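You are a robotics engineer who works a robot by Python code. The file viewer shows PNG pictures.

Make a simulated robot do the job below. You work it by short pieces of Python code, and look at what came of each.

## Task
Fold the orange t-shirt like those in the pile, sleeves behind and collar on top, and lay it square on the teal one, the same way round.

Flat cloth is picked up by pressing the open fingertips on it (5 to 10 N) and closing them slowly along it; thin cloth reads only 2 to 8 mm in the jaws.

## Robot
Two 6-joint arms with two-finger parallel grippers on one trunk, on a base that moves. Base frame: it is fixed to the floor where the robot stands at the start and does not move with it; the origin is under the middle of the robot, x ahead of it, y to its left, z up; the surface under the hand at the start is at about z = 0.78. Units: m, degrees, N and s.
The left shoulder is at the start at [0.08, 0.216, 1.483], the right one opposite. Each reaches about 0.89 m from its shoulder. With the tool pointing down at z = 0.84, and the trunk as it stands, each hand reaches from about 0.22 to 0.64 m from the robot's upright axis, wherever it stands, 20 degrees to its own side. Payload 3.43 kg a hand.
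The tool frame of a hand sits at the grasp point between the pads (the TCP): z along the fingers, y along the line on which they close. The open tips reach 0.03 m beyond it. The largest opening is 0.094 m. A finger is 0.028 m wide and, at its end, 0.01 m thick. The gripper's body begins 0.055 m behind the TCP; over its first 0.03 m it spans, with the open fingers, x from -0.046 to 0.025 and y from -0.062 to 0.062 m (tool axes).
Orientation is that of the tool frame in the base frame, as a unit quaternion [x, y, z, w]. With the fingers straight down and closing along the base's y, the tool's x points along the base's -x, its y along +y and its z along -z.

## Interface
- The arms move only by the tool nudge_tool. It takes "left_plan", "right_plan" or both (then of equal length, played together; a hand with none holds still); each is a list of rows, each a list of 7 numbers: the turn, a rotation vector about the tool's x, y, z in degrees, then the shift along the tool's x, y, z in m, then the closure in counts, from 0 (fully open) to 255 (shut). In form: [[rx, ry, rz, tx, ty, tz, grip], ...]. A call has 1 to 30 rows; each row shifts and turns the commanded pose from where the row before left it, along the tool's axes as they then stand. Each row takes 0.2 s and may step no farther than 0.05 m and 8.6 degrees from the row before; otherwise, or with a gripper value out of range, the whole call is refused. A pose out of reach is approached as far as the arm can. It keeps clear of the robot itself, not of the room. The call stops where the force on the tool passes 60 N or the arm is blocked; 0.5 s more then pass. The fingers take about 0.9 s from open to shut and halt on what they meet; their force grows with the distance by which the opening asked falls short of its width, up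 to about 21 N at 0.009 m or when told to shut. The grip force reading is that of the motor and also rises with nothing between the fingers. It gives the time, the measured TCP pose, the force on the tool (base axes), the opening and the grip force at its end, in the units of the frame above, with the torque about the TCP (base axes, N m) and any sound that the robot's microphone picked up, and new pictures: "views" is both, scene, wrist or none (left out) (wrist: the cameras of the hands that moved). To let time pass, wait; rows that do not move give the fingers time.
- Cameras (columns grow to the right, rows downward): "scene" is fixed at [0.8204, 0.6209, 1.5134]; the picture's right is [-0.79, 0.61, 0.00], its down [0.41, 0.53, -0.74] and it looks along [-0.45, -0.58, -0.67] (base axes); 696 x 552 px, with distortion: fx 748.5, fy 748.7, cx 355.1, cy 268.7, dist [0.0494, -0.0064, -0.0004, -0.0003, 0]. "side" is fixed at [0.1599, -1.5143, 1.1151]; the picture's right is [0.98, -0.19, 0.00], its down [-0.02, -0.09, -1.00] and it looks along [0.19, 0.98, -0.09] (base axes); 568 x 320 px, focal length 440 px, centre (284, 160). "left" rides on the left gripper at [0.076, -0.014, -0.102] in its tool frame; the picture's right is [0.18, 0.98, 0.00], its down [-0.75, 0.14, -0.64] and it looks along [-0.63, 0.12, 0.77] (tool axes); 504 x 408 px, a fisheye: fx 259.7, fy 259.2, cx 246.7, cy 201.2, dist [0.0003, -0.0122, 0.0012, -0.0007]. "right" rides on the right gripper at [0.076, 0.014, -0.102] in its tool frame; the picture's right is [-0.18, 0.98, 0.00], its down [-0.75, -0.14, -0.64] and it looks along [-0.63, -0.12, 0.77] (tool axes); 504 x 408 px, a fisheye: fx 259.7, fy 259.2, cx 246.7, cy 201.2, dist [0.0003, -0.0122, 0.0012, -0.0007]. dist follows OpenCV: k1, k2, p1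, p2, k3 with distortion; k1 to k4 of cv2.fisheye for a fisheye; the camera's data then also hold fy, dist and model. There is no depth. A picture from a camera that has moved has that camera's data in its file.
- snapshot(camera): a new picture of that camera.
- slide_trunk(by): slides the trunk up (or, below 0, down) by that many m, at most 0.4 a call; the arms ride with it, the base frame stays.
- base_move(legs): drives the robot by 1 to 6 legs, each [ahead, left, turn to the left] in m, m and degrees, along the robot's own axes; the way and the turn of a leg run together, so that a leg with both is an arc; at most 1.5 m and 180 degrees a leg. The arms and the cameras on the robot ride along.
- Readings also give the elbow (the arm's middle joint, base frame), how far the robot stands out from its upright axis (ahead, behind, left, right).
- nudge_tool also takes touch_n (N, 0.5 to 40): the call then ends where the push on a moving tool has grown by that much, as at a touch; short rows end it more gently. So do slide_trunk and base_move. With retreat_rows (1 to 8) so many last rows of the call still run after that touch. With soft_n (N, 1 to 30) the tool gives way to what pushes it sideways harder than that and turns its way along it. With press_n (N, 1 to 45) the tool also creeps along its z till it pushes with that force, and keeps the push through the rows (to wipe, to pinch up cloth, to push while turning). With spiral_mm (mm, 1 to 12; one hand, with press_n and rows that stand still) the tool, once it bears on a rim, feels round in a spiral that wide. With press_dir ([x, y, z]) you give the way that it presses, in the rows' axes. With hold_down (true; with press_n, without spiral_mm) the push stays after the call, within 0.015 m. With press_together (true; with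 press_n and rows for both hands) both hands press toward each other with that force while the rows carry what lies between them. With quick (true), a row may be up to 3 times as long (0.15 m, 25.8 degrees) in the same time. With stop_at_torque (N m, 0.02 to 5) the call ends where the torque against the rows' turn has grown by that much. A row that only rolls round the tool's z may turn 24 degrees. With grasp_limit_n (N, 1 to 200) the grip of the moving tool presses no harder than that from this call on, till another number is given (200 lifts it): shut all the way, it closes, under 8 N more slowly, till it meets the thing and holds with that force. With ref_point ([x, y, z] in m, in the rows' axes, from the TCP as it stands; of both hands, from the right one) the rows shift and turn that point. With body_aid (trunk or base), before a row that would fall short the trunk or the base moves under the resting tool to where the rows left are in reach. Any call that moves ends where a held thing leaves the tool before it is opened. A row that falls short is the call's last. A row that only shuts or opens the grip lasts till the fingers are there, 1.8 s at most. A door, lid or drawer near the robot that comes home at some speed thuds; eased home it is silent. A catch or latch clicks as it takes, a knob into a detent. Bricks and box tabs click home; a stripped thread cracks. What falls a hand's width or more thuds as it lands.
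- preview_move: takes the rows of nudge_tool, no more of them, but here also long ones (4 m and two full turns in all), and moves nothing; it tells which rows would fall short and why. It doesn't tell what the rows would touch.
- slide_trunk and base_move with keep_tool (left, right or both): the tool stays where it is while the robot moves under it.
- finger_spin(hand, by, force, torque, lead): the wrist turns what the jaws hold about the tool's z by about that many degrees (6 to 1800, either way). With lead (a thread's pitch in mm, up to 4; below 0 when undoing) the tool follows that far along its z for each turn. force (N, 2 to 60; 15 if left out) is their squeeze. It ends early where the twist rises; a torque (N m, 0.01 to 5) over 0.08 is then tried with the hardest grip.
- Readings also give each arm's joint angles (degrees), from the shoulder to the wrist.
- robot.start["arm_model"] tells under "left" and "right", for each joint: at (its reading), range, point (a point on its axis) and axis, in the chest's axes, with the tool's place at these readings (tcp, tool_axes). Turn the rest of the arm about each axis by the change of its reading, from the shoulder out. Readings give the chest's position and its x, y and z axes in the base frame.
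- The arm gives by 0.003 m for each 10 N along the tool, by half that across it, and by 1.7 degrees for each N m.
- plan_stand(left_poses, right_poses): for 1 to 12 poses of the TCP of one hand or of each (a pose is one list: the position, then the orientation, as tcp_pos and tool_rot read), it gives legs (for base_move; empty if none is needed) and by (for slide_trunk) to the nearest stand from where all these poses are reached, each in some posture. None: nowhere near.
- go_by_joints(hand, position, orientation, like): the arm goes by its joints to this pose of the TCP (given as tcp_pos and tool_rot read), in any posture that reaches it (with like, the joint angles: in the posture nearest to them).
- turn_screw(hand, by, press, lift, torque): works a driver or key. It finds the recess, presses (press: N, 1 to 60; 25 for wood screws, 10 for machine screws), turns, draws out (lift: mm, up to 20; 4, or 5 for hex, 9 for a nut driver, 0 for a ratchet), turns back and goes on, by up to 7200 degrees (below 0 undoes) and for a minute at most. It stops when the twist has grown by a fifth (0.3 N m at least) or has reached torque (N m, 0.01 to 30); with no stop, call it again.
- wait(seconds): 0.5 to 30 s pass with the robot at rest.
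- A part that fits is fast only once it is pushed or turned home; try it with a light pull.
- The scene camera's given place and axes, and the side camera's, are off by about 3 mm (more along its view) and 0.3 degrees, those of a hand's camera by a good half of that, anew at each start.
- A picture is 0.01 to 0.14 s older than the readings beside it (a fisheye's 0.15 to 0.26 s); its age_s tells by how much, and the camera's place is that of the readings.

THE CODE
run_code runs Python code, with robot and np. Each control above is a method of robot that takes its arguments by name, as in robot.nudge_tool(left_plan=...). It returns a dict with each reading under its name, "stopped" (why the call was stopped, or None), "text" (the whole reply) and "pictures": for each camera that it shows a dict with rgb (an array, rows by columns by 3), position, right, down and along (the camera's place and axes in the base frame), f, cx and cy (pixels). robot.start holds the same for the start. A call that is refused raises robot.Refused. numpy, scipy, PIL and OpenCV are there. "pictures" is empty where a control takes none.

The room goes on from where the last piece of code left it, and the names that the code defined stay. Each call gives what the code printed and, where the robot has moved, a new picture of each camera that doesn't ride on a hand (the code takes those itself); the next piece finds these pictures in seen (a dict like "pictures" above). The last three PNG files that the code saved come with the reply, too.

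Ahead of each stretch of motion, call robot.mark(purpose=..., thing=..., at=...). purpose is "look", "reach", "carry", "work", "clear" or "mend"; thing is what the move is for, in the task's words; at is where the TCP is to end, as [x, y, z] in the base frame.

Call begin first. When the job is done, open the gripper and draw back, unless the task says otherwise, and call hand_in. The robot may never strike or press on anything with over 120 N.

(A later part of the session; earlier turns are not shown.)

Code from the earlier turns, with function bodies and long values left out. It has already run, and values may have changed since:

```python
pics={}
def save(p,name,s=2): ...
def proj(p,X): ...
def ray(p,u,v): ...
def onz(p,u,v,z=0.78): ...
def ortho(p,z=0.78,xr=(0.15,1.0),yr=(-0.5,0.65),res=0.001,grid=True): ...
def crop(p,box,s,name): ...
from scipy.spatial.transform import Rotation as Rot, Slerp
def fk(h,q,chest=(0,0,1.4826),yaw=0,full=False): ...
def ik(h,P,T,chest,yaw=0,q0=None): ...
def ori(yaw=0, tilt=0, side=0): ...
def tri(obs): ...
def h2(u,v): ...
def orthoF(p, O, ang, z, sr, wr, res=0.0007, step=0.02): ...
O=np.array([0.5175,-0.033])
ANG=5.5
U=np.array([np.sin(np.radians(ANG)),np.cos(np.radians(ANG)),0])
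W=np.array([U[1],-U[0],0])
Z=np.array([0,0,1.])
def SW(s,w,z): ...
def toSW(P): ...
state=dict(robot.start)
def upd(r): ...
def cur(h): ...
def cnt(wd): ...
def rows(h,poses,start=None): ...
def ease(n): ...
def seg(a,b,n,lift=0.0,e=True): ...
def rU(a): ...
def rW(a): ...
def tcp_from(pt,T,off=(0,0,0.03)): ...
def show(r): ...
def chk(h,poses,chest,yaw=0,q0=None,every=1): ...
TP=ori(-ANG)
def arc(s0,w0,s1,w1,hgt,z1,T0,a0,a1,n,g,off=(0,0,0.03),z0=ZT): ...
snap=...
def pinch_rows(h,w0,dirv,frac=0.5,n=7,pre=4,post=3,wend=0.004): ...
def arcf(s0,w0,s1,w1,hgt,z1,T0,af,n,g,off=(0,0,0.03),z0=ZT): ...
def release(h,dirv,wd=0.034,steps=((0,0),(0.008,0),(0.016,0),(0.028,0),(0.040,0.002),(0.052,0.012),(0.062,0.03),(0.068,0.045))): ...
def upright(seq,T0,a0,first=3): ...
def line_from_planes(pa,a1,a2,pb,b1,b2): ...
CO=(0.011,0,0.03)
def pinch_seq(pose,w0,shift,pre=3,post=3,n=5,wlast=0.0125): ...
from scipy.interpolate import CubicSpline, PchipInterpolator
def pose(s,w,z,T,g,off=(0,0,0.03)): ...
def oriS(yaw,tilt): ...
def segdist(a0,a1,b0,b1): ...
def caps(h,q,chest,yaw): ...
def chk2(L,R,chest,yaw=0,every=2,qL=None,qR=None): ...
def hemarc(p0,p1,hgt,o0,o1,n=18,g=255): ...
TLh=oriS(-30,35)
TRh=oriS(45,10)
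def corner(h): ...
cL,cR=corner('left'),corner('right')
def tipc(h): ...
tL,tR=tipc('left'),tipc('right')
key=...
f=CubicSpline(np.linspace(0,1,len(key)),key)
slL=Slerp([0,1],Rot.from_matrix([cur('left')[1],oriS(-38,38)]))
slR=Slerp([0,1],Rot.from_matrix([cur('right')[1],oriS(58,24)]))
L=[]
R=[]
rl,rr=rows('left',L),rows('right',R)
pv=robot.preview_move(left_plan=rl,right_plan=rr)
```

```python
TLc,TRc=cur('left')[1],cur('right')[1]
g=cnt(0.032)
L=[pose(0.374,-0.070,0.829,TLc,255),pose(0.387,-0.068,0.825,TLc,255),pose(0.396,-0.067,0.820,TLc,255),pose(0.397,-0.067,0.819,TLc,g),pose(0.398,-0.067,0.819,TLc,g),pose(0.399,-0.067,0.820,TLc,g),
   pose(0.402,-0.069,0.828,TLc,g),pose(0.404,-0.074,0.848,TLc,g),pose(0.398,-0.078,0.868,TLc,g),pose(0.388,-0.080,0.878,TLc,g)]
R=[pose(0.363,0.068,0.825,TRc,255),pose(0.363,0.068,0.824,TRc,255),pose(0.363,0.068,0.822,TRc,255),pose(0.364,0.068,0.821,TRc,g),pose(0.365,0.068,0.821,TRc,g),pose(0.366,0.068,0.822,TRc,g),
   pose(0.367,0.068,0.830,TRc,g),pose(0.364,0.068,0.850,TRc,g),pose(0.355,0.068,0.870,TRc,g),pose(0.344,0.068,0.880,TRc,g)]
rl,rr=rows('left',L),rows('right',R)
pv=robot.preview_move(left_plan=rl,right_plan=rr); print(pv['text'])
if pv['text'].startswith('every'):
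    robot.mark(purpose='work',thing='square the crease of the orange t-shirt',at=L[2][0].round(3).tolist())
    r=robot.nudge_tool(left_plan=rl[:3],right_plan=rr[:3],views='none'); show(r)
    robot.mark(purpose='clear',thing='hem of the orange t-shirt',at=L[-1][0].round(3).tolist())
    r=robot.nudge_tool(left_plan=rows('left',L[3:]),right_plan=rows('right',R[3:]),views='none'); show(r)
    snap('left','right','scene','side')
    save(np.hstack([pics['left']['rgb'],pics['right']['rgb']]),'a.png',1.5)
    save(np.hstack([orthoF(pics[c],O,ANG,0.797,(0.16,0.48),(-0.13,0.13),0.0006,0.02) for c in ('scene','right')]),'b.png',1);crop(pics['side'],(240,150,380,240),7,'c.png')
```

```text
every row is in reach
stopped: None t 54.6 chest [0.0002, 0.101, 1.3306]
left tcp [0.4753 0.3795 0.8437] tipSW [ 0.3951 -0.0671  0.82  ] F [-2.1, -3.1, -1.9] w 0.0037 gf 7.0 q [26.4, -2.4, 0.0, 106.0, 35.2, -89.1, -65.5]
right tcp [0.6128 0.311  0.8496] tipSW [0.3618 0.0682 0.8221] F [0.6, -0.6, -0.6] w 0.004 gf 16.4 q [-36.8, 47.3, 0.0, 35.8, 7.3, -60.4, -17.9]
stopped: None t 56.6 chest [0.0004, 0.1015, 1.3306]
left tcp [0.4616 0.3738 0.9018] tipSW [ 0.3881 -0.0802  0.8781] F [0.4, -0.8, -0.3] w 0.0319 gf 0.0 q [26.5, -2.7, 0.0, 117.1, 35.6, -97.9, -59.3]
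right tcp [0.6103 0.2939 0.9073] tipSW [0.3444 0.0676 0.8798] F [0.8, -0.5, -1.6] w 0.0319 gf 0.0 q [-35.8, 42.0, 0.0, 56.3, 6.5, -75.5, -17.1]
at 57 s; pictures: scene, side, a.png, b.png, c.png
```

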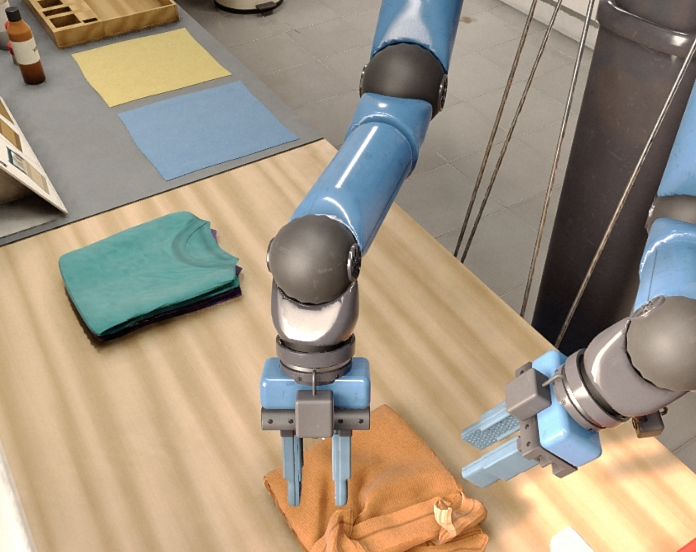

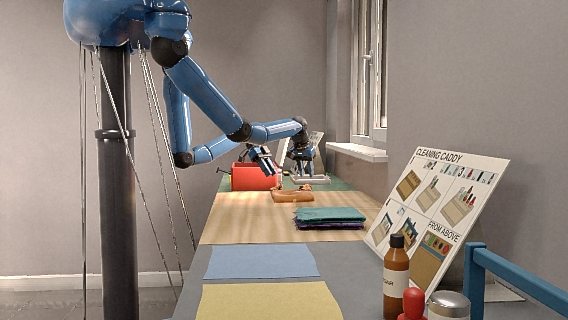

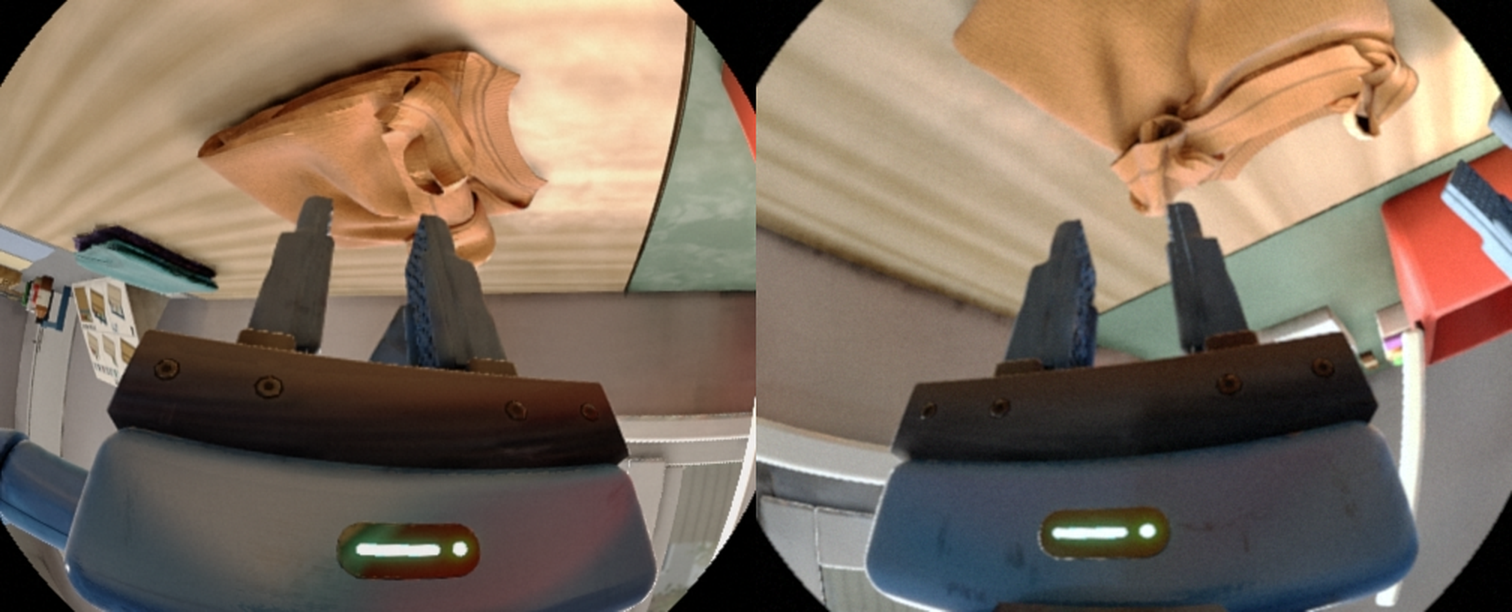

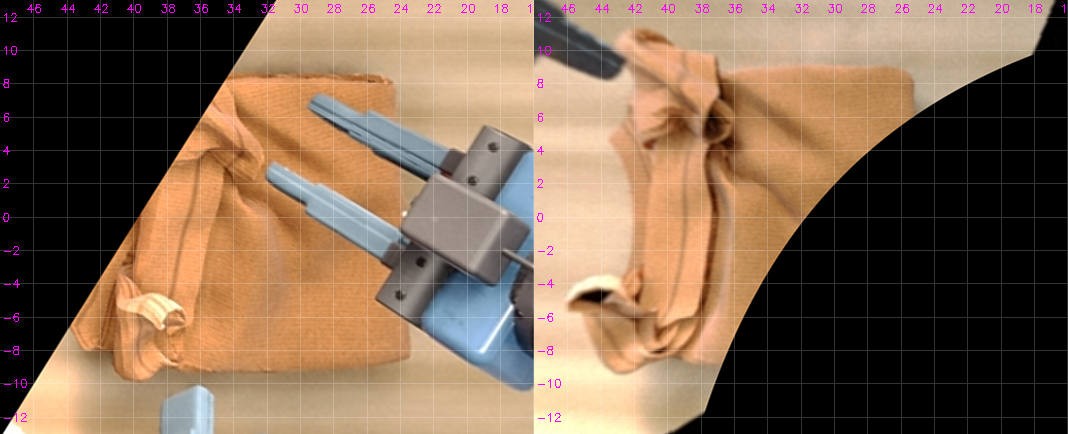

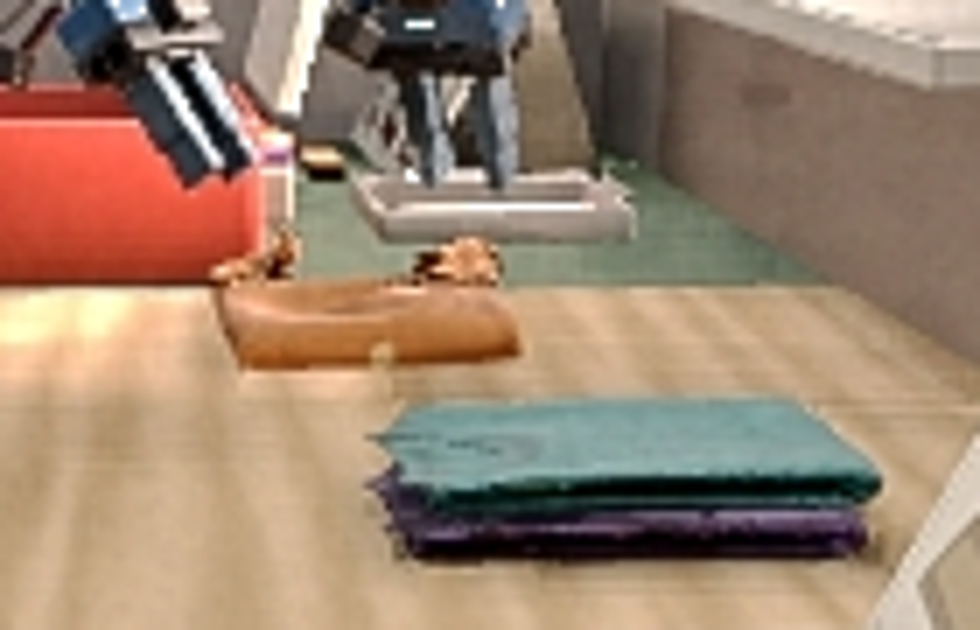

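```python
TLk=rU(28)@TP; TRk=rU(6)@ori(180-ANG)
kL=pose(0.256,-0.068,0.787,TLk,cnt(0.036),CO); kR=pose(0.272,0.064,0.788,TRk,cnt(0.036))
preL=(kL[0]+0.04*Z,TLk,kL[2]);preR=(kR[0]+0.04*Z,TRk,kR[2])
L=seg((*cur('left'),kL[2]),preL,12);L+=[L[-1]]*6;R=seg((*cur('right'),kR[2]),preR,18)
q=np.array(state['right_joint angles'])
chk2(L+[kL],R+[kR],state['chest position'],0,every=3,qR=q)
rl,rr=rows('left',L),rows('right',R);print(np.linalg.norm(np.array(rr)[:,:3],axis=1).max(),np.linalg.norm(np.array(rl)[:,:3],axis=1).max())
print(robot.preview_move(left_plan=rl,right_plan=rr)['text'])
# both hands as one rigid bar through the pinches
def bar(C,yaw,tilt,half=0.064,g=255):
    Rz=Rot.from_euler('z',yaw,degrees=True).as_matrix();out=[]
    for T0,w in ((TLk,-half),(TRk,half)):
        T=Rz@rW(tilt)@T0;out.append((tcp_from(np.array(C)+Rz@(W*w),T),T,g))
    return out
def barpath(keys,n,e=True):
    keys=np.array(keys,float);f=PchipInterpolator(np.linspace(0,1,len(keys)),keys)
    P=[bar(k[:3],k[3],k[4]) for k in f(ease(n) if e else np.arange(1,n+1)/n)];return [p[0] for p in P],[p[1] for p in P]
C0=SW(0.28,0,0.79)
qR=np.array([-30,35,0,50,0,-90,-140.])
for cz in (1.33,1.40):
    print('lift',cz)
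    L,R=barpath([[*C0,0,0],[C0[0],C0[1]+0.02,0.89,0,12],[0.54,0.22,0.98,-15,25],[0.51,0.14,1.04,-50,35],[0.47,0.05,1.05,-90,40]],12)
    chk2(L,R,(0,0.1,cz),0,every=2,qR=qR)
print('lay')
L,R=barpath([[0.45,-0.15,1.04,-90,40],[0.51,-0.155,1.005,-90,35],[0.59,-0.16,0.94,-90,22],[0.645,-0.167,0.88,-90,12],[0.67,-0.17,0.835,-90,5]],10)
chk2(L,R,(0,-0.10,1.38),0,every=2,qR=np.array([-30,0,0,120,0,-90,-60.]))
```

```text
0 L [ 25  -4 118  34 -96 -57] 0 R [-35  42  56   7 -76 -21] 0 gap 0.085 box body
3 L [ 16  -7 120  26 -89 -43] 0 R [-34  44  53   9 -78 -40] 0 gap 0.070 box body
6 L [  2  -9 121  12 -82 -20] 0 R [-34  46  47   9 -80 -64] 0 gap 0.057 box body
9 L [-10  -8 119   0 -81   1] 0 R [-33  49  41   6 -81 -90] 0 gap 0.055 box body
12 L [-15  -7 117  -5 -82   9] 0 R [ -34   50   37    2  -81 -113] 0 gap 0.043 fore fore
15 L [-15  -7 117  -5 -82   9] 0 R [ -34   50   37   -2  -81 -131] 0 gap 0.037 fore fore
18 L [-15  -8 111  -5 -75  10] 0 R [ -35   57   12   -4  -65 -138] 1 gap 0.055 box box
8.841622148972238 4.161756174675665
every row is in reach
lift 1.33
0 L [-10  -9 115  -4 -78   4] 0 R [ -35   53   25   -2  -72 -138] 0 gap 0.060 fore fore
2 L [-13  -7 123 -12 -89   3] 0 R [ -34   46   51    3  -86 -140] 0 gap 0.042 fore fore
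4 L [ -20   -1  131  -22 -102   -6] 0 R [ -30   38   76   11  -96 -135] 0 gap 0.050 fore fore
6 L [ -25    1  139  -22 -105  -29] 0 R [ -24   28  105   11 -104 -116] 0 gap 0.061 box box
8 L [ -22    1  145   -4 -101  -54] 0 R [ -24   16  129   -5 -109  -94] 0 gap 0.061 box box
10 L [ -17    3  142   15 -100  -72] 0 R [ -29    9  140  -23 -113  -78] 0 gap 0.061 box box
11 L [ -16    5  139   21 -100  -77] 0 R [ -31    7  142  -31 -115  -73] 0 gap 0.061 box box
lift 1.4
0 L [-10 -10 103  -5 -66   5] 0 R [ -35   54   12   -2  -58 -138] 25 gap 0.047 box box
1 L [-11 -10 108  -8 -71   5] 0 R [ -35   56   12    0  -59 -139] 10 gap 0.054 box box
2 L [-13  -9 113 -12 -77   5] 0 R [ -34   49   32    4  -70 -141] 0 gap 0.056 fore fore
4 L [-20  -7 122 -21 -89  -1] 0 R [ -30   36   68   11  -86 -137] 0 gap 0.048 fore fore
6 L [-25  -7 132 -22 -91 -23] 0 R [ -24   22  100   10  -93 -118] 0 gap 0.061 box box
8 L [-22  -8 138  -4 -85 -53] 0 R [-24   8 124  -4 -96 -93] 0 gap 0.061 box box
10 L [-17  -5 135  15 -85 -76] 0 R [-29  -1 134 -22 -99 -72] 0 gap 0.061 box box
11 L [-16  -3 133  21 -86 -83] 0 R [ -31   -3  136  -28 -101  -65] 0 gap 0.061 box box
lay
0 L [-17  -3 134  21 -87 -82] 0 R [ -31   -3  138  -28 -103  -66] 0 gap 0.061 box box
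2 L [-15   4 122  23 -87 -83] 0 R [ -25    3  127  -22 -101  -68] 0 gap 0.061 box box
4 L [-12  19  93  25 -87 -85] 0 R [-17  17 101 -14 -99 -71] 0 gap 0.061 box box
6 L [-11  33  61  27 -81 -89] 0 R [-13  29  73  -9 -92 -72] 0 gap 0.061 box box
8 L [-11  47  30  29 -70 -95] 0 R [-11  37  52  -8 -85 -73] 0 gap 0.061 box box
9 L [-11  55  12  31 -63 -99] 4 R [-11  40  46  -7 -83 -73] 0 gap 0.061 box box
at 57 s; pictures: scene, side
```

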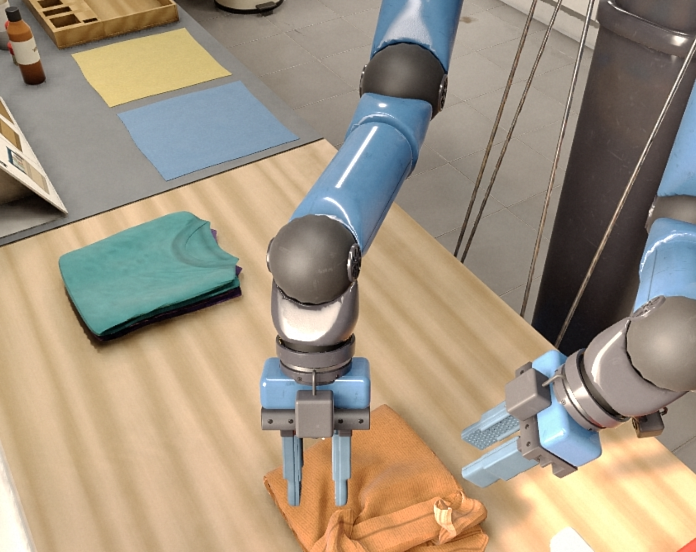

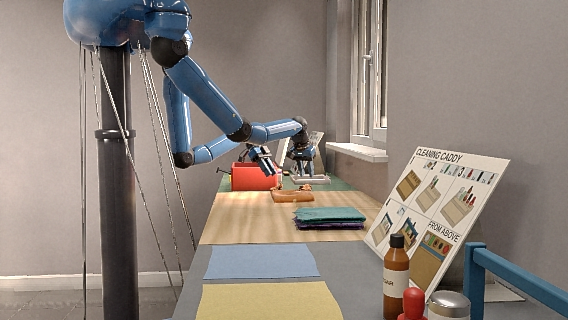

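```python
TLk=rU(30)@TP; TRk=rU(14)@ori(180-ANG); COr=(-0.011,0,0.03)
kL=pose(0.256,-0.068,0.787,TLk,cnt(0.036),CO); kR=pose(0.272,0.055,0.787,TRk,cnt(0.036),COr)
preL=(kL[0]+0.04*Z,TLk,kL[2]);preR=(kR[0]+0.04*Z,TRk,kR[2])
L=seg((*cur('left'),kL[2]),preL,19);R=seg((*cur('right'),kR[2]),preR,19)
chk2(L+[kL],R+[kR],state['chest position'],0,every=3,qR=np.array(state['right_joint angles']))
rl,rr=rows('left',L),rows('right',R);print(np.linalg.norm(np.array(rr)[:,:3],axis=1).max())
pv=robot.preview_move(left_plan=rl,right_plan=rr); print(pv['text'])
if pv['text'].startswith('every'):
    robot.mark(purpose='reach',thing='crease of the folded orange t-shirt',at=preL[0].round(3).tolist())
    r=robot.nudge_tool(left_plan=rl,right_plan=rr,views='none'); show(r)
    snap('left','right','scene','side')
    save(np.hstack([pics['left']['rgb'],pics['right']['rgb']]),'a.png',1.5)
    save(np.hstack([orthoF(pics[c],O,ANG,0.797,(0.2,0.46),(-0.12,0.12),0.0006,0.02) for c in ('scene','right','left')]),'b.png',1)
```

```text
0 L [ 25  -3 117  35 -97 -58] 0 R [-35  42  56   7 -76 -21] 0 gap 0.087 box body
3 L [ 21  -6 119  31 -92 -51] 0 R [-35  43  53   7 -78 -37] 0 gap 0.081 box body
6 L [ 14  -8 121  25 -87 -40] 0 R [-35  45  50   5 -80 -59] 0 gap 0.077 box body
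9 L [  5 -10 121  16 -82 -26] 0 R [-35  46  47   2 -81 -83] 0 gap 0.074 box body
12 L [ -4 -10 121   7 -79 -11] 0 R [ -36   45   46   -3  -82 -106] 0 gap 0.064 box box
15 L [-11  -9 119   0 -79   1] 0 R [ -36   44   48   -7  -82 -125] 0 gap 0.042 fore fore
18 L [-15  -8 117  -5 -80   9] 0 R [ -37   42   49   -9  -81 -137] 0 gap 0.017 fore fore
19 L [-15  -9 111  -5 -72  10] 0 R [ -37   44   38  -10  -72 -136] 0 gap 0.026 fore fore
8.48049244184688
every row is in reach
stopped: None t 60.8 chest [0.0003, 0.1009, 1.3306]
left tcp [0.469  0.2284 0.8582] tipSW [ 0.2555 -0.0583  0.8322] F [0.0, 1.6, -1.8] w 0.0359 gf 0.1 q [-15.2, -8.2, 0.0, 117.4, -5.0, -79.5, 9.1]
right tcp [0.6022 0.2321 0.8586] tipSW [0.2719 0.0661 0.8295] F [0.8, 0.9, -2.0] w 0.0361 gf 0.1 q [-36.7, 42.3, 0.0, 48.9, -9.5, -81.0, -137.4]
at 61 s; pictures: scene, side, a.png, b.png
```

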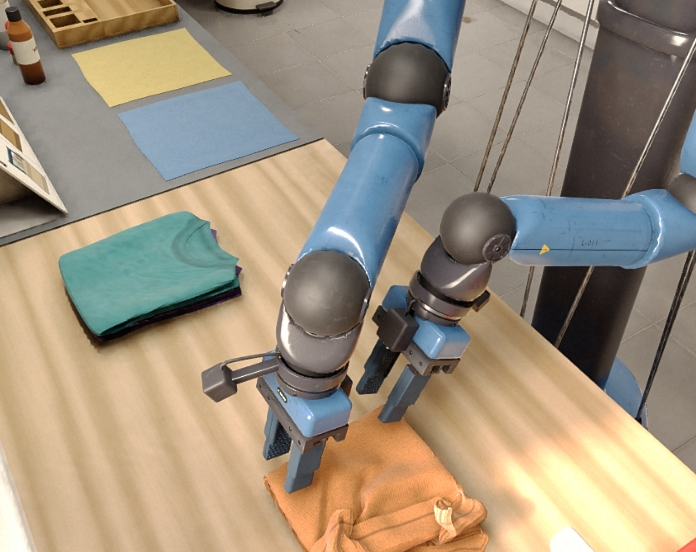

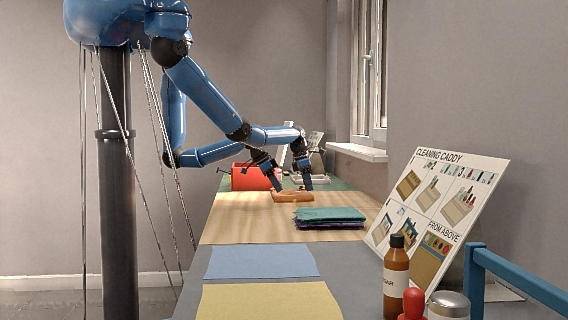

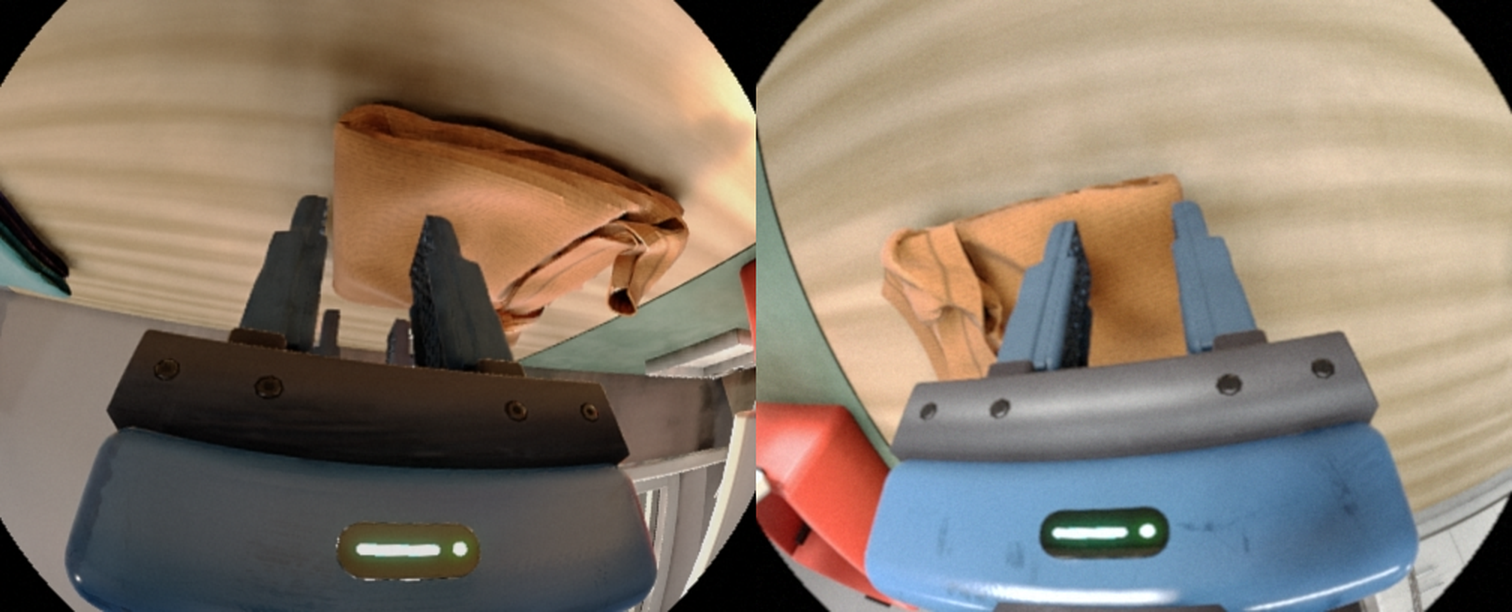

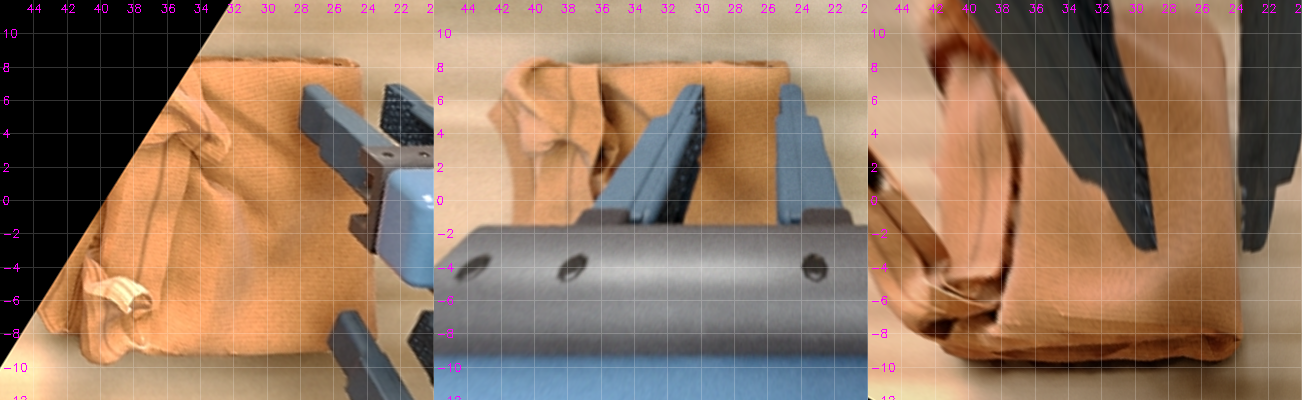

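```python
aL=pose(0.2595,-0.068,0.791,TLk,cnt(0.036),CO); aR=pose(0.2725,0.056,0.791,TRk,cnt(0.036),COr)
robot.mark(purpose='reach',thing='crease of the folded orange t-shirt',at=aL[0].round(3).tolist())
r=robot.nudge_tool(left_plan=rows('left',seg((*cur('left'),aL[2]),aL,4)),right_plan=rows('right',seg((*cur('right'),aR[2]),aR,4)),views='none'); show(r)
L=pinch_seq((*cur('left'),0),0.036,U*0.014,pre=5,n=5,wlast=0.016); R=pinch_seq((*cur('right'),0),0.036,U*0.014,pre=5,n=5,wlast=0.016)
robot.mark(purpose='work',thing='pinch the crease of the folded orange t-shirt',at=L[-1][0].round(3).tolist())
a=np.radians(8)
r=robot.nudge_tool(left_plan=rows('left',L),right_plan=rows('right',R),press_n=7,press_dir=[float(np.sin(a)),0,float(np.cos(a))],views='none'); show(r)
snap('left','right','scene')
crop(pics['left'],(180,60,420,220),5,'a.png');crop(pics['right'],(80,70,320,230),5,'b.png');crop(pics['scene'],(240,370,510,552),4,'c.png')
```

```text
stopped: None t 62.1 chest [-0.0004, 0.1008, 1.3307]
left tcp [0.4689 0.2323 0.8231] tipSW [ 0.2595 -0.0588  0.7971] F [-1.1, -1.4, 3.1] w 0.0359 gf 0.1 q [-14.6, -9.3, 0.0, 111.9, -5.0, -73.0, 9.5]
right tcp [0.6017 0.2328 0.8239] tipSW [0.2728 0.0657 0.7948] F [2.5, -0.5, 1.5] w 0.0361 gf 0.1 q [-36.8, 43.7, 0.0, 39.9, -9.7, -73.1, -135.8]
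stopped: None t 65.2 chest [-0.0017, 0.0998, 1.3307]
left tcp [0.4719 0.2451 0.8201] tipSW [ 0.2725 -0.0568  0.7943] F [-3.1, -3.4, 5.9] w 0.0073 gf 2.4 q [-11.9, -9.4, 0.0, 111.3, -3.6, -71.6, 6.7]
right tcp [0.606  0.2457 0.8207] tipSW [0.2861 0.0686 0.7916] F [0.3, -3.1, 6.7] w 0.0084 gf 4.1 q [-37.4, 49.3, 0.0, 28.5, -10.0, -67.5, -134.2]
at 65 s; pictures: scene, side, a.png, b.png, c.png
```

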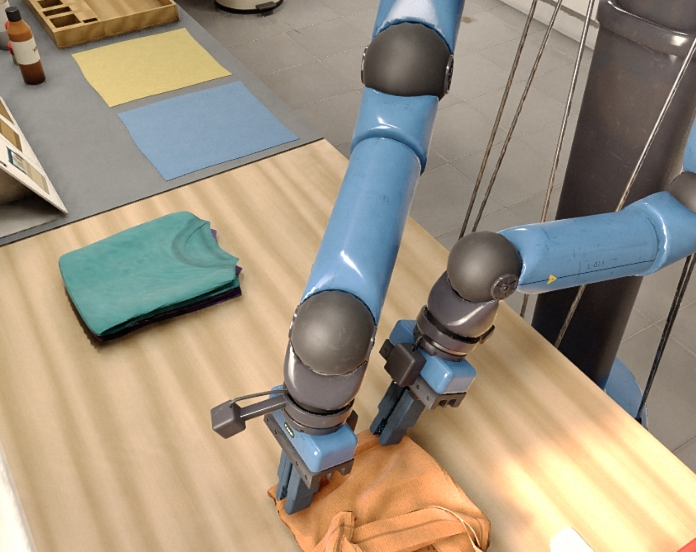

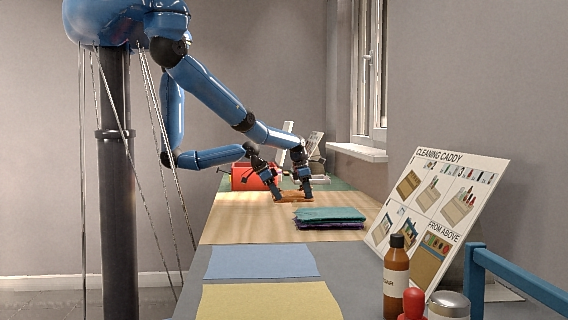

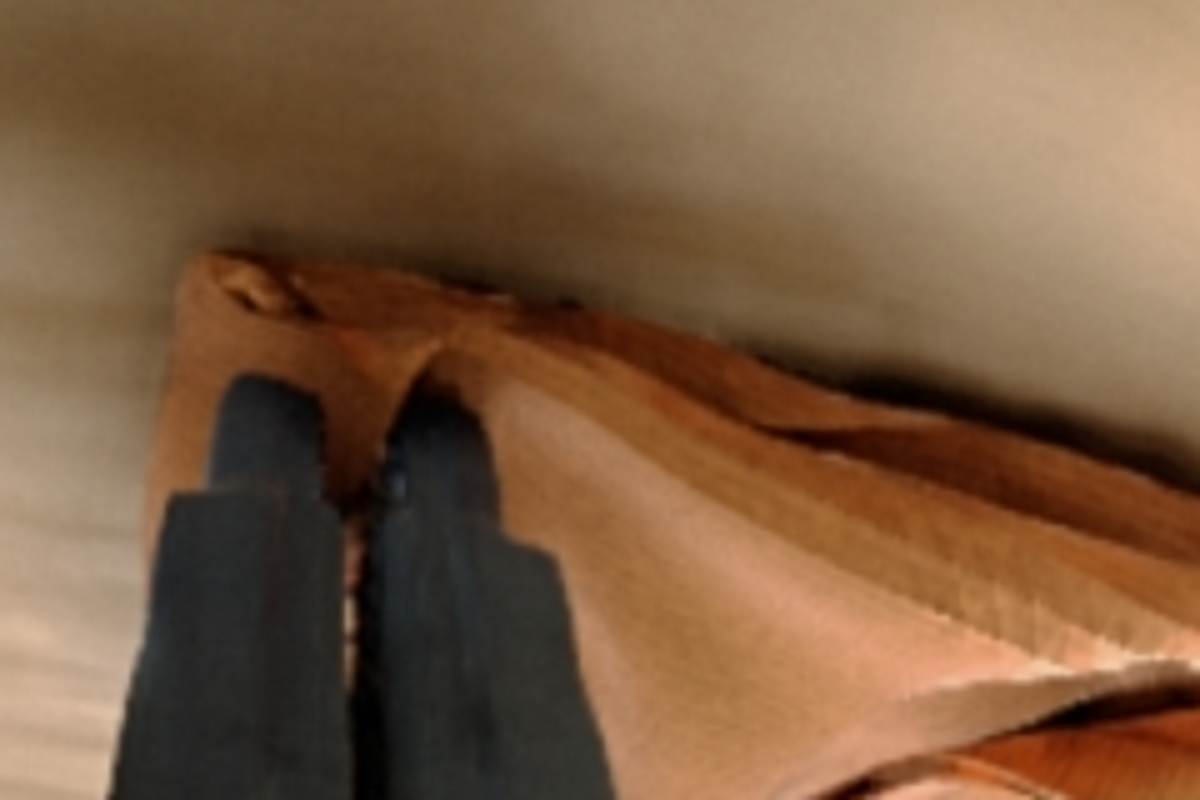

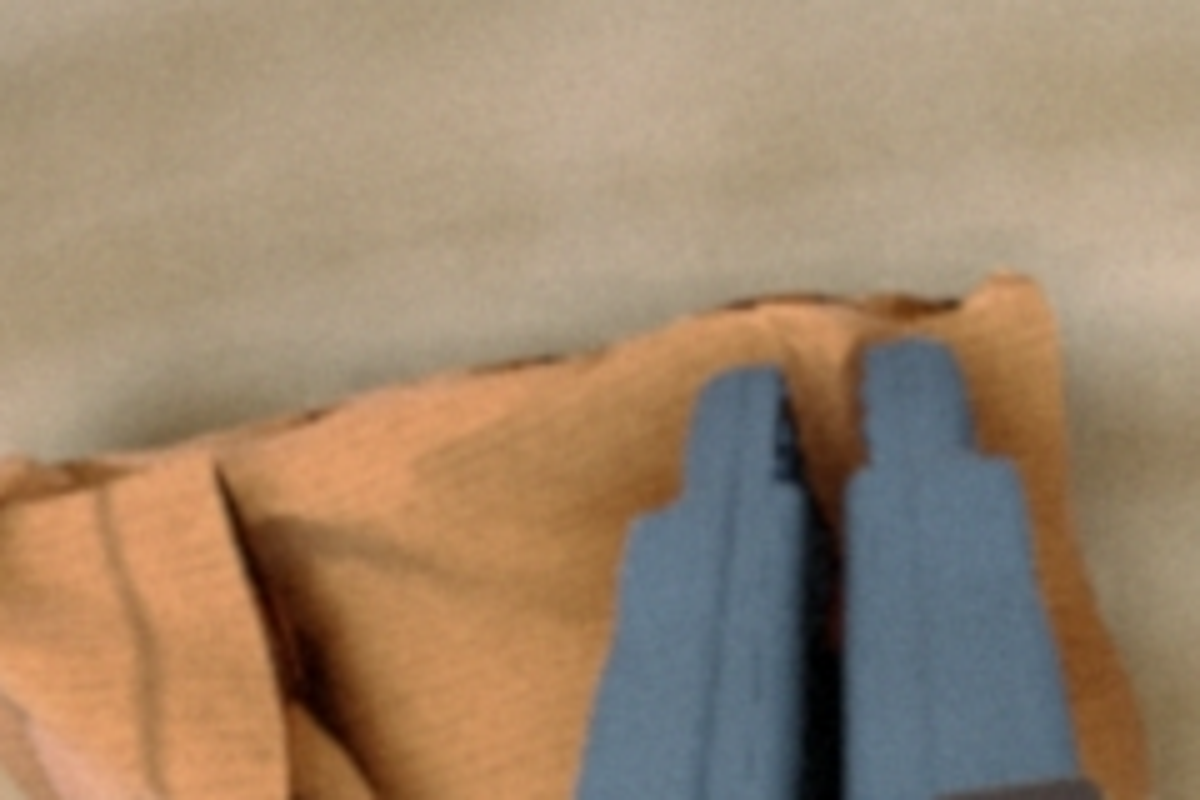

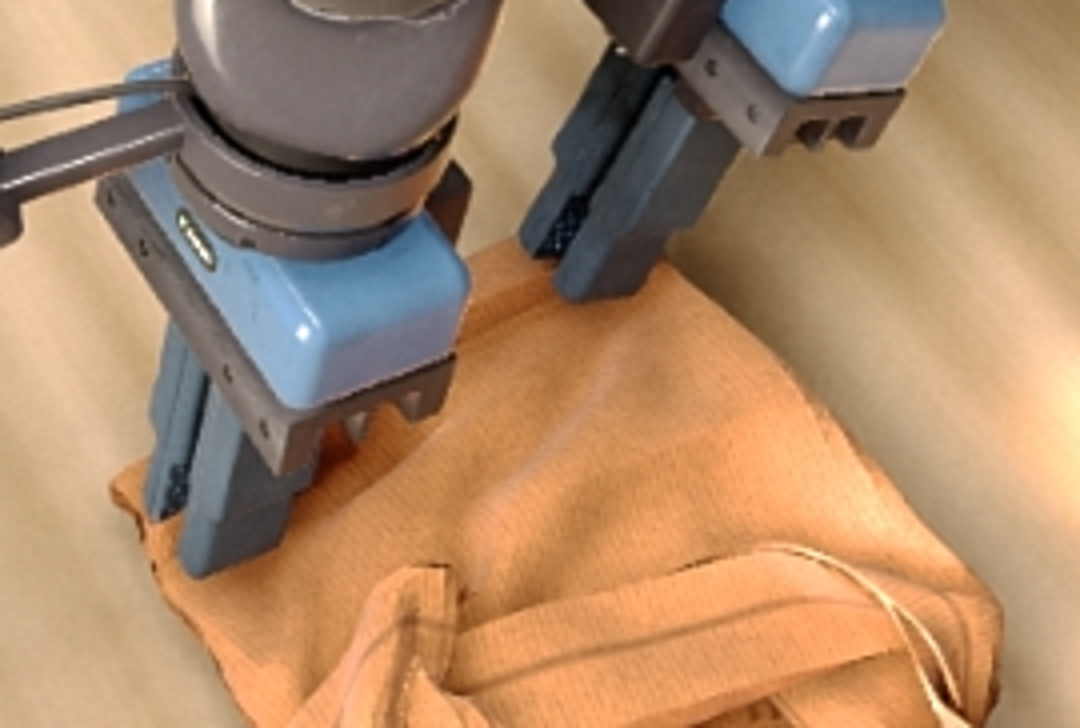

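```python
def bar(C,yaw,tilt,skew=0.0,dz=0.0,half=0.064,g=255):
    Rz=Rot.from_euler('z',yaw,degrees=True).as_matrix();out=[]
    for T0,k in ((TLk,-1),(TRk,1)):
        T=Rz@rW(tilt)@T0;out.append((tcp_from(np.array(C)+Rz@(W*half*k+U*skew*k/2)+Z*dz*k/2,T),T,g))
    return out
def barpath(keys,n,e=True):
    keys=np.array(keys,float);f=PchipInterpolator(np.linspace(0,1,len(keys)),keys)
    P=[bar(k[:3],*k[3:]) for k in f(ease(n) if e else np.arange(1,n+1)/n)];return [p[0] for p in P],[p[1] for p in P]
tL,tR=tipc('left'),tipc('right'); c=(tL+tR)/2; C0=SW(*c)
L,R=barpath([[*C0,0,0,tR[0]-tL[0],tR[2]-tL[2],0.063],[*SW(c[0]+0.004,c[1],0.86),0,7,0.008,-0.002,0.0635],[*SW(c[0]+0.012,c[1],0.94),0,17,0.002,-0.002,0.064]],9)
L=[(*cur('left'),255)]+L;R=[(*cur('right'),255)]+R
chk2(L,R,state['chest position'],0,every=2,qR=np.array(state['right_joint angles']))
rl,rr=rows('left',L),rows('right',R)
pv=robot.preview_move(left_plan=rl,right_plan=rr); print(pv['text'])
if pv['text'].startswith('every'):
    robot.mark(purpose='carry',thing='folded orange t-shirt',at=L[-1][0].round(3).tolist())
    r=robot.nudge_tool(left_plan=rl,right_plan=rr,views='none'); show(r)
    snap('left','right','scene','side')
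    save(np.hstack([pics['left']['rgb'],pics['right']['rgb']]),'a.png',1.5)
    crop(pics['scene'],(200,300,510,552),4,'b.png');crop(pics['side'],(240,130,380,240),7,'c.png')
```

```text
0 L [-12  -9 111  -4 -72   7] 0 R [ -37   49   28  -10  -67 -134] 0 gap 0.037 fore fore
2 L [-13  -9 114  -6 -76   7] 0 R [ -37   45   40   -8  -74 -136] 0 gap 0.028 fore fore
4 L [-15  -7 119 -10 -83   6] 0 R [ -36   42   53   -5  -81 -138] 0 gap 0.022 fore fore
6 L [-17  -5 124 -15 -91   4] 0 R [ -34   40   64   -1  -86 -139] 0 gap 0.020 fore fore
8 L [-19  -2 128 -20 -98   1] 0 R [ -33   39   71    3  -90 -139] 0 gap 0.022 fore fore
9 L [ -20   -1  129  -22 -100    0] 0 R [ -33   39   73    4  -91 -139] 0 gap 0.023 fore fore
every row is in reach
stopped: None t 67.9 chest [0.0003, 0.1009, 1.3307]
left tcp [0.4736 0.2575 0.9622] tipSW [ 0.2925 -0.0567  0.9372] F [-1.3, -2.4, -3.5] w 0.0037 gf 20.8 q [-19.2, -1.0, 0.0, 128.8, -21.6, -100.3, 0.0]
right tcp [0.6069 0.2442 0.9627] tipSW [0.2929 0.0697 0.9348] F [1.9, -0.5, -3.0] w 0.0044 gf 20.8 q [-33.1, 38.5, 0.0, 73.3, 3.9, -90.4, -138.5]
at 68 s; pictures: scene, side, a.png, b.png, c.png
```

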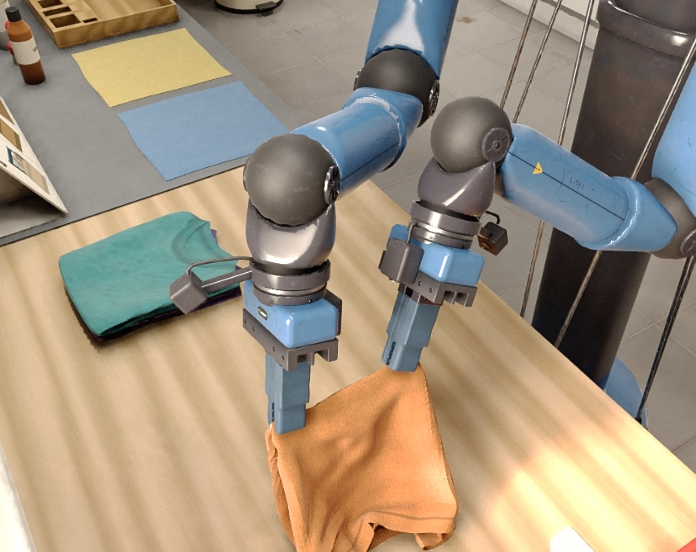

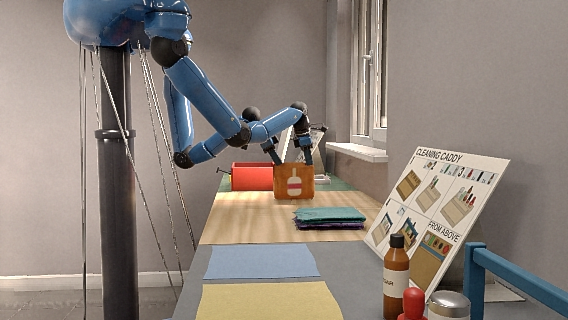

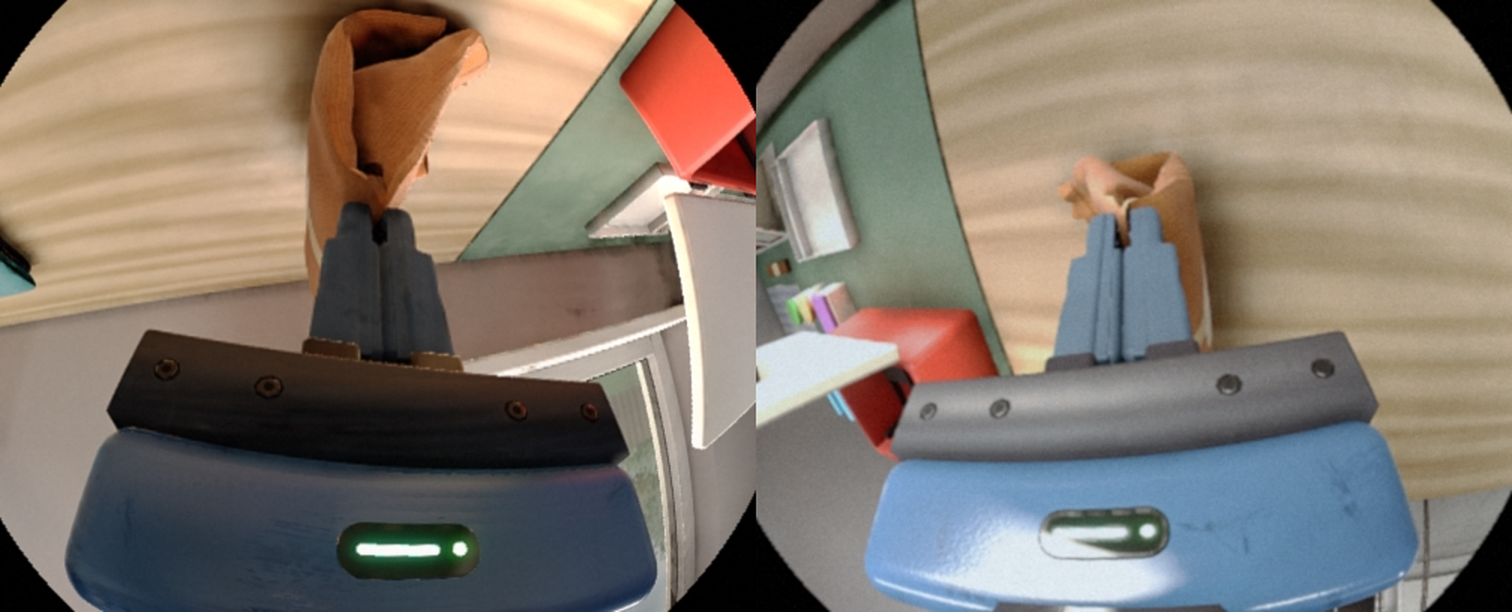

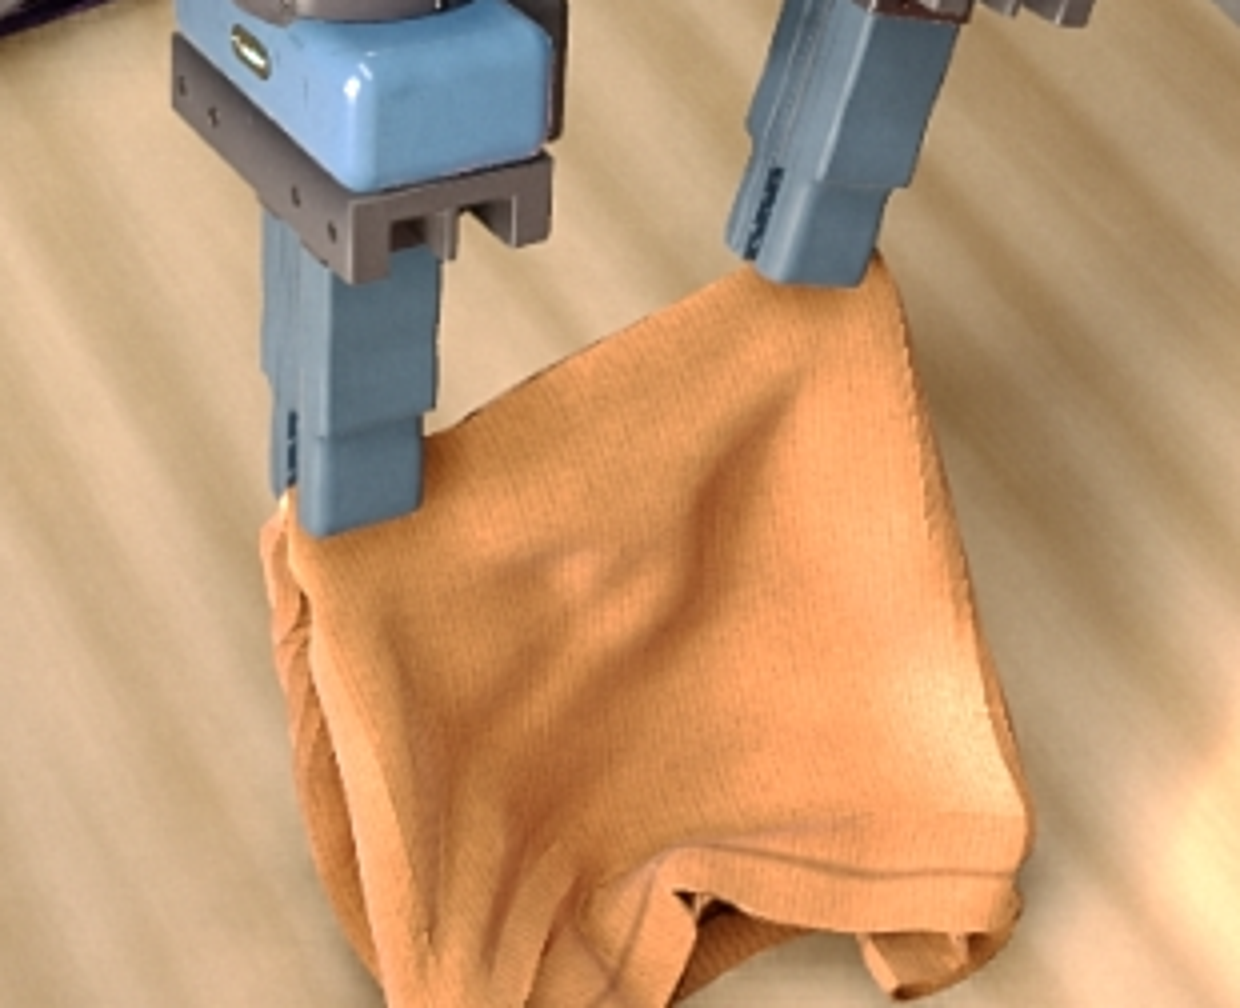

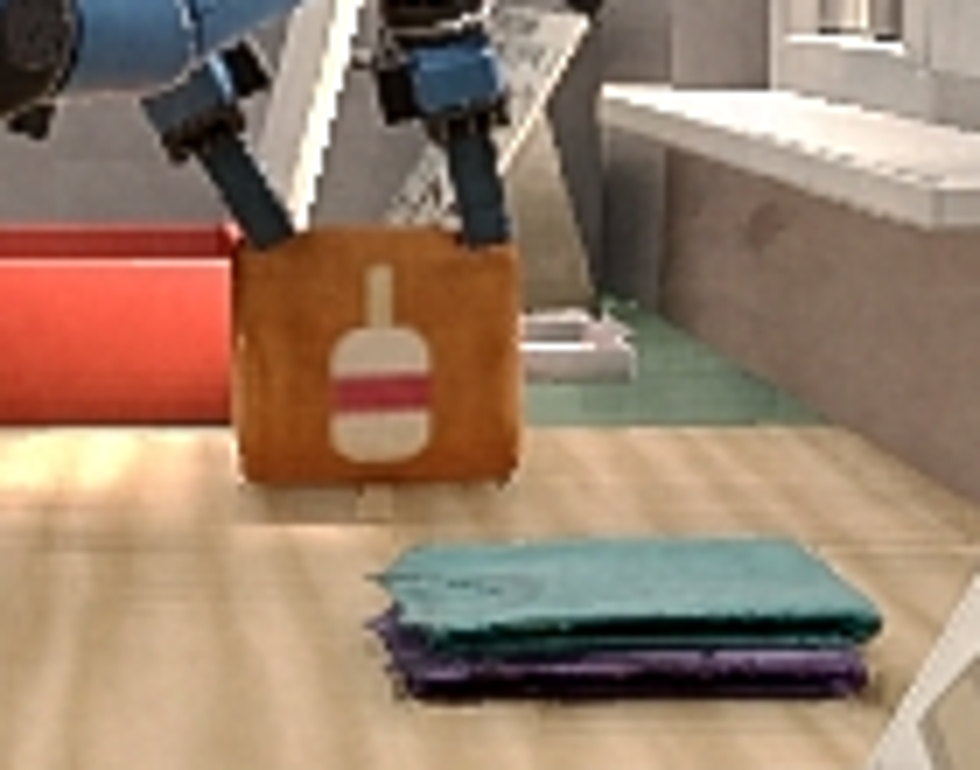

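```python
robot.mark(purpose='carry',thing='folded orange t-shirt',at=[0.45,0.13,1.08])
show(robot.slide_trunk(by=0.045))
tL,tR=tipc('left'),tipc('right'); c=(tL+tR)/2; C1=SW(*c)
L,R=barpath([[*C1,0,17,0.001,-0.002,0.064],[0.538,0.235,1.025,-8,24,0,-0.002,0.064],[0.52,0.19,1.05,-35,31,0,-0.002,0.064],[0.485,0.125,1.056,-66,37,0,-0.002,0.064],[0.46,0.07,1.056,-90,41,0,-0.002,0.064]],20)
chk2(L,R,state['chest position'],0,every=3,qR=np.array(state['right_joint angles']))
rl,rr=rows('left',L),rows('right',R);print(np.linalg.norm(np.array(rr)[:,:3],axis=1).max())
pv=robot.preview_move(left_plan=rl,right_plan=rr); print(pv['text'])
if pv['text'].startswith('every'):
    r=robot.nudge_tool(left_plan=rl,right_plan=rr,views='none'); show(r)
    snap('left','right','scene','side')
    save(np.hstack([pics['left']['rgb'],pics['right']['rgb']]),'a.png',1.5)
    crop(pics['scene'],(180,100,480,400),4,'b.png');crop(pics['side'],(220,100,380,240),7,'c.png')
```

```text
stopped: None t 69.5 chest [0.0007, 0.1012, 1.3758]
left tcp [0.4743 0.2567 1.0067] tipSW [ 0.2917 -0.056   0.9817] F [0.7, -1.2, -1.4] w 0.0037 gf 20.7 q [-19.3, -0.9, 0.0, 128.6, -21.6, -100.2, 0.2]
right tcp [0.608  0.2446 1.0063] tipSW [0.2933 0.0707 0.9784] F [0.8, -0.1, -1.4] w 0.0044 gf 21.2 q [-33.1, 38.5, 0.0, 72.9, 3.9, -90.1, -138.6]
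0 L [ -20   -1  129  -23 -101    0] 0 R [ -33   38   75    5  -91 -139] 0 gap 0.024 fore fore
3 L [ -23    0  132  -26 -104   -4] 0 R [ -31   35   83    6  -94 -135] 0 gap 0.030 wrist fore
6 L [ -25   -1  137  -27 -105  -14] 0 R [ -30   30   95    6  -97 -127] 0 gap 0.046 wrist fore
9 L [-21  -4 143 -15 -98 -36] 0 R [ -30   22  112   -3 -100 -107] 0 gap 0.048 box box
12 L [-16  -7 144   2 -92 -57] 0 R [ -33   12  126  -19 -103  -88] 0 gap 0.048 box box
15 L [-12  -6 142  16 -91 -73] 0 R [ -37    6  132  -32 -107  -74] 0 gap 0.048 box box
18 L [-11  -3 139  24 -91 -82] 0 R [ -39    4  134  -40 -110  -66] 0 gap 0.048 box box
19 L [-11  -3 138  26 -92 -84] 0 R [ -40    3  134  -42 -111  -64] 0 gap 0.048 box box
8.334715298316256
every row is in reach
stopped: None t 75.1 chest [0.0001, 0.101, 1.3758]
left tcp [0.451  0.15   1.0774] tipSW [ 0.1609 -0.0666  1.0578] F [-1.2, 0.3, -2.1] w 0.0035 gf 19.9 q [-11.5, -2.7, 0.0, 138.0, 25.7, -91.7, -83.7]
right tcp [0.4346 0.0156 1.0774] tipSW [ 0.0331 -0.0681  1.0554] F [2.0, 1.7, -2.9] w 0.0042 gf 20.7 q [-40.1, 3.6, 0.0, 134.3, -42.1, -111.2, -64.5]
at 76 s; pictures: scene, side, a.png, b.png, c.png
```

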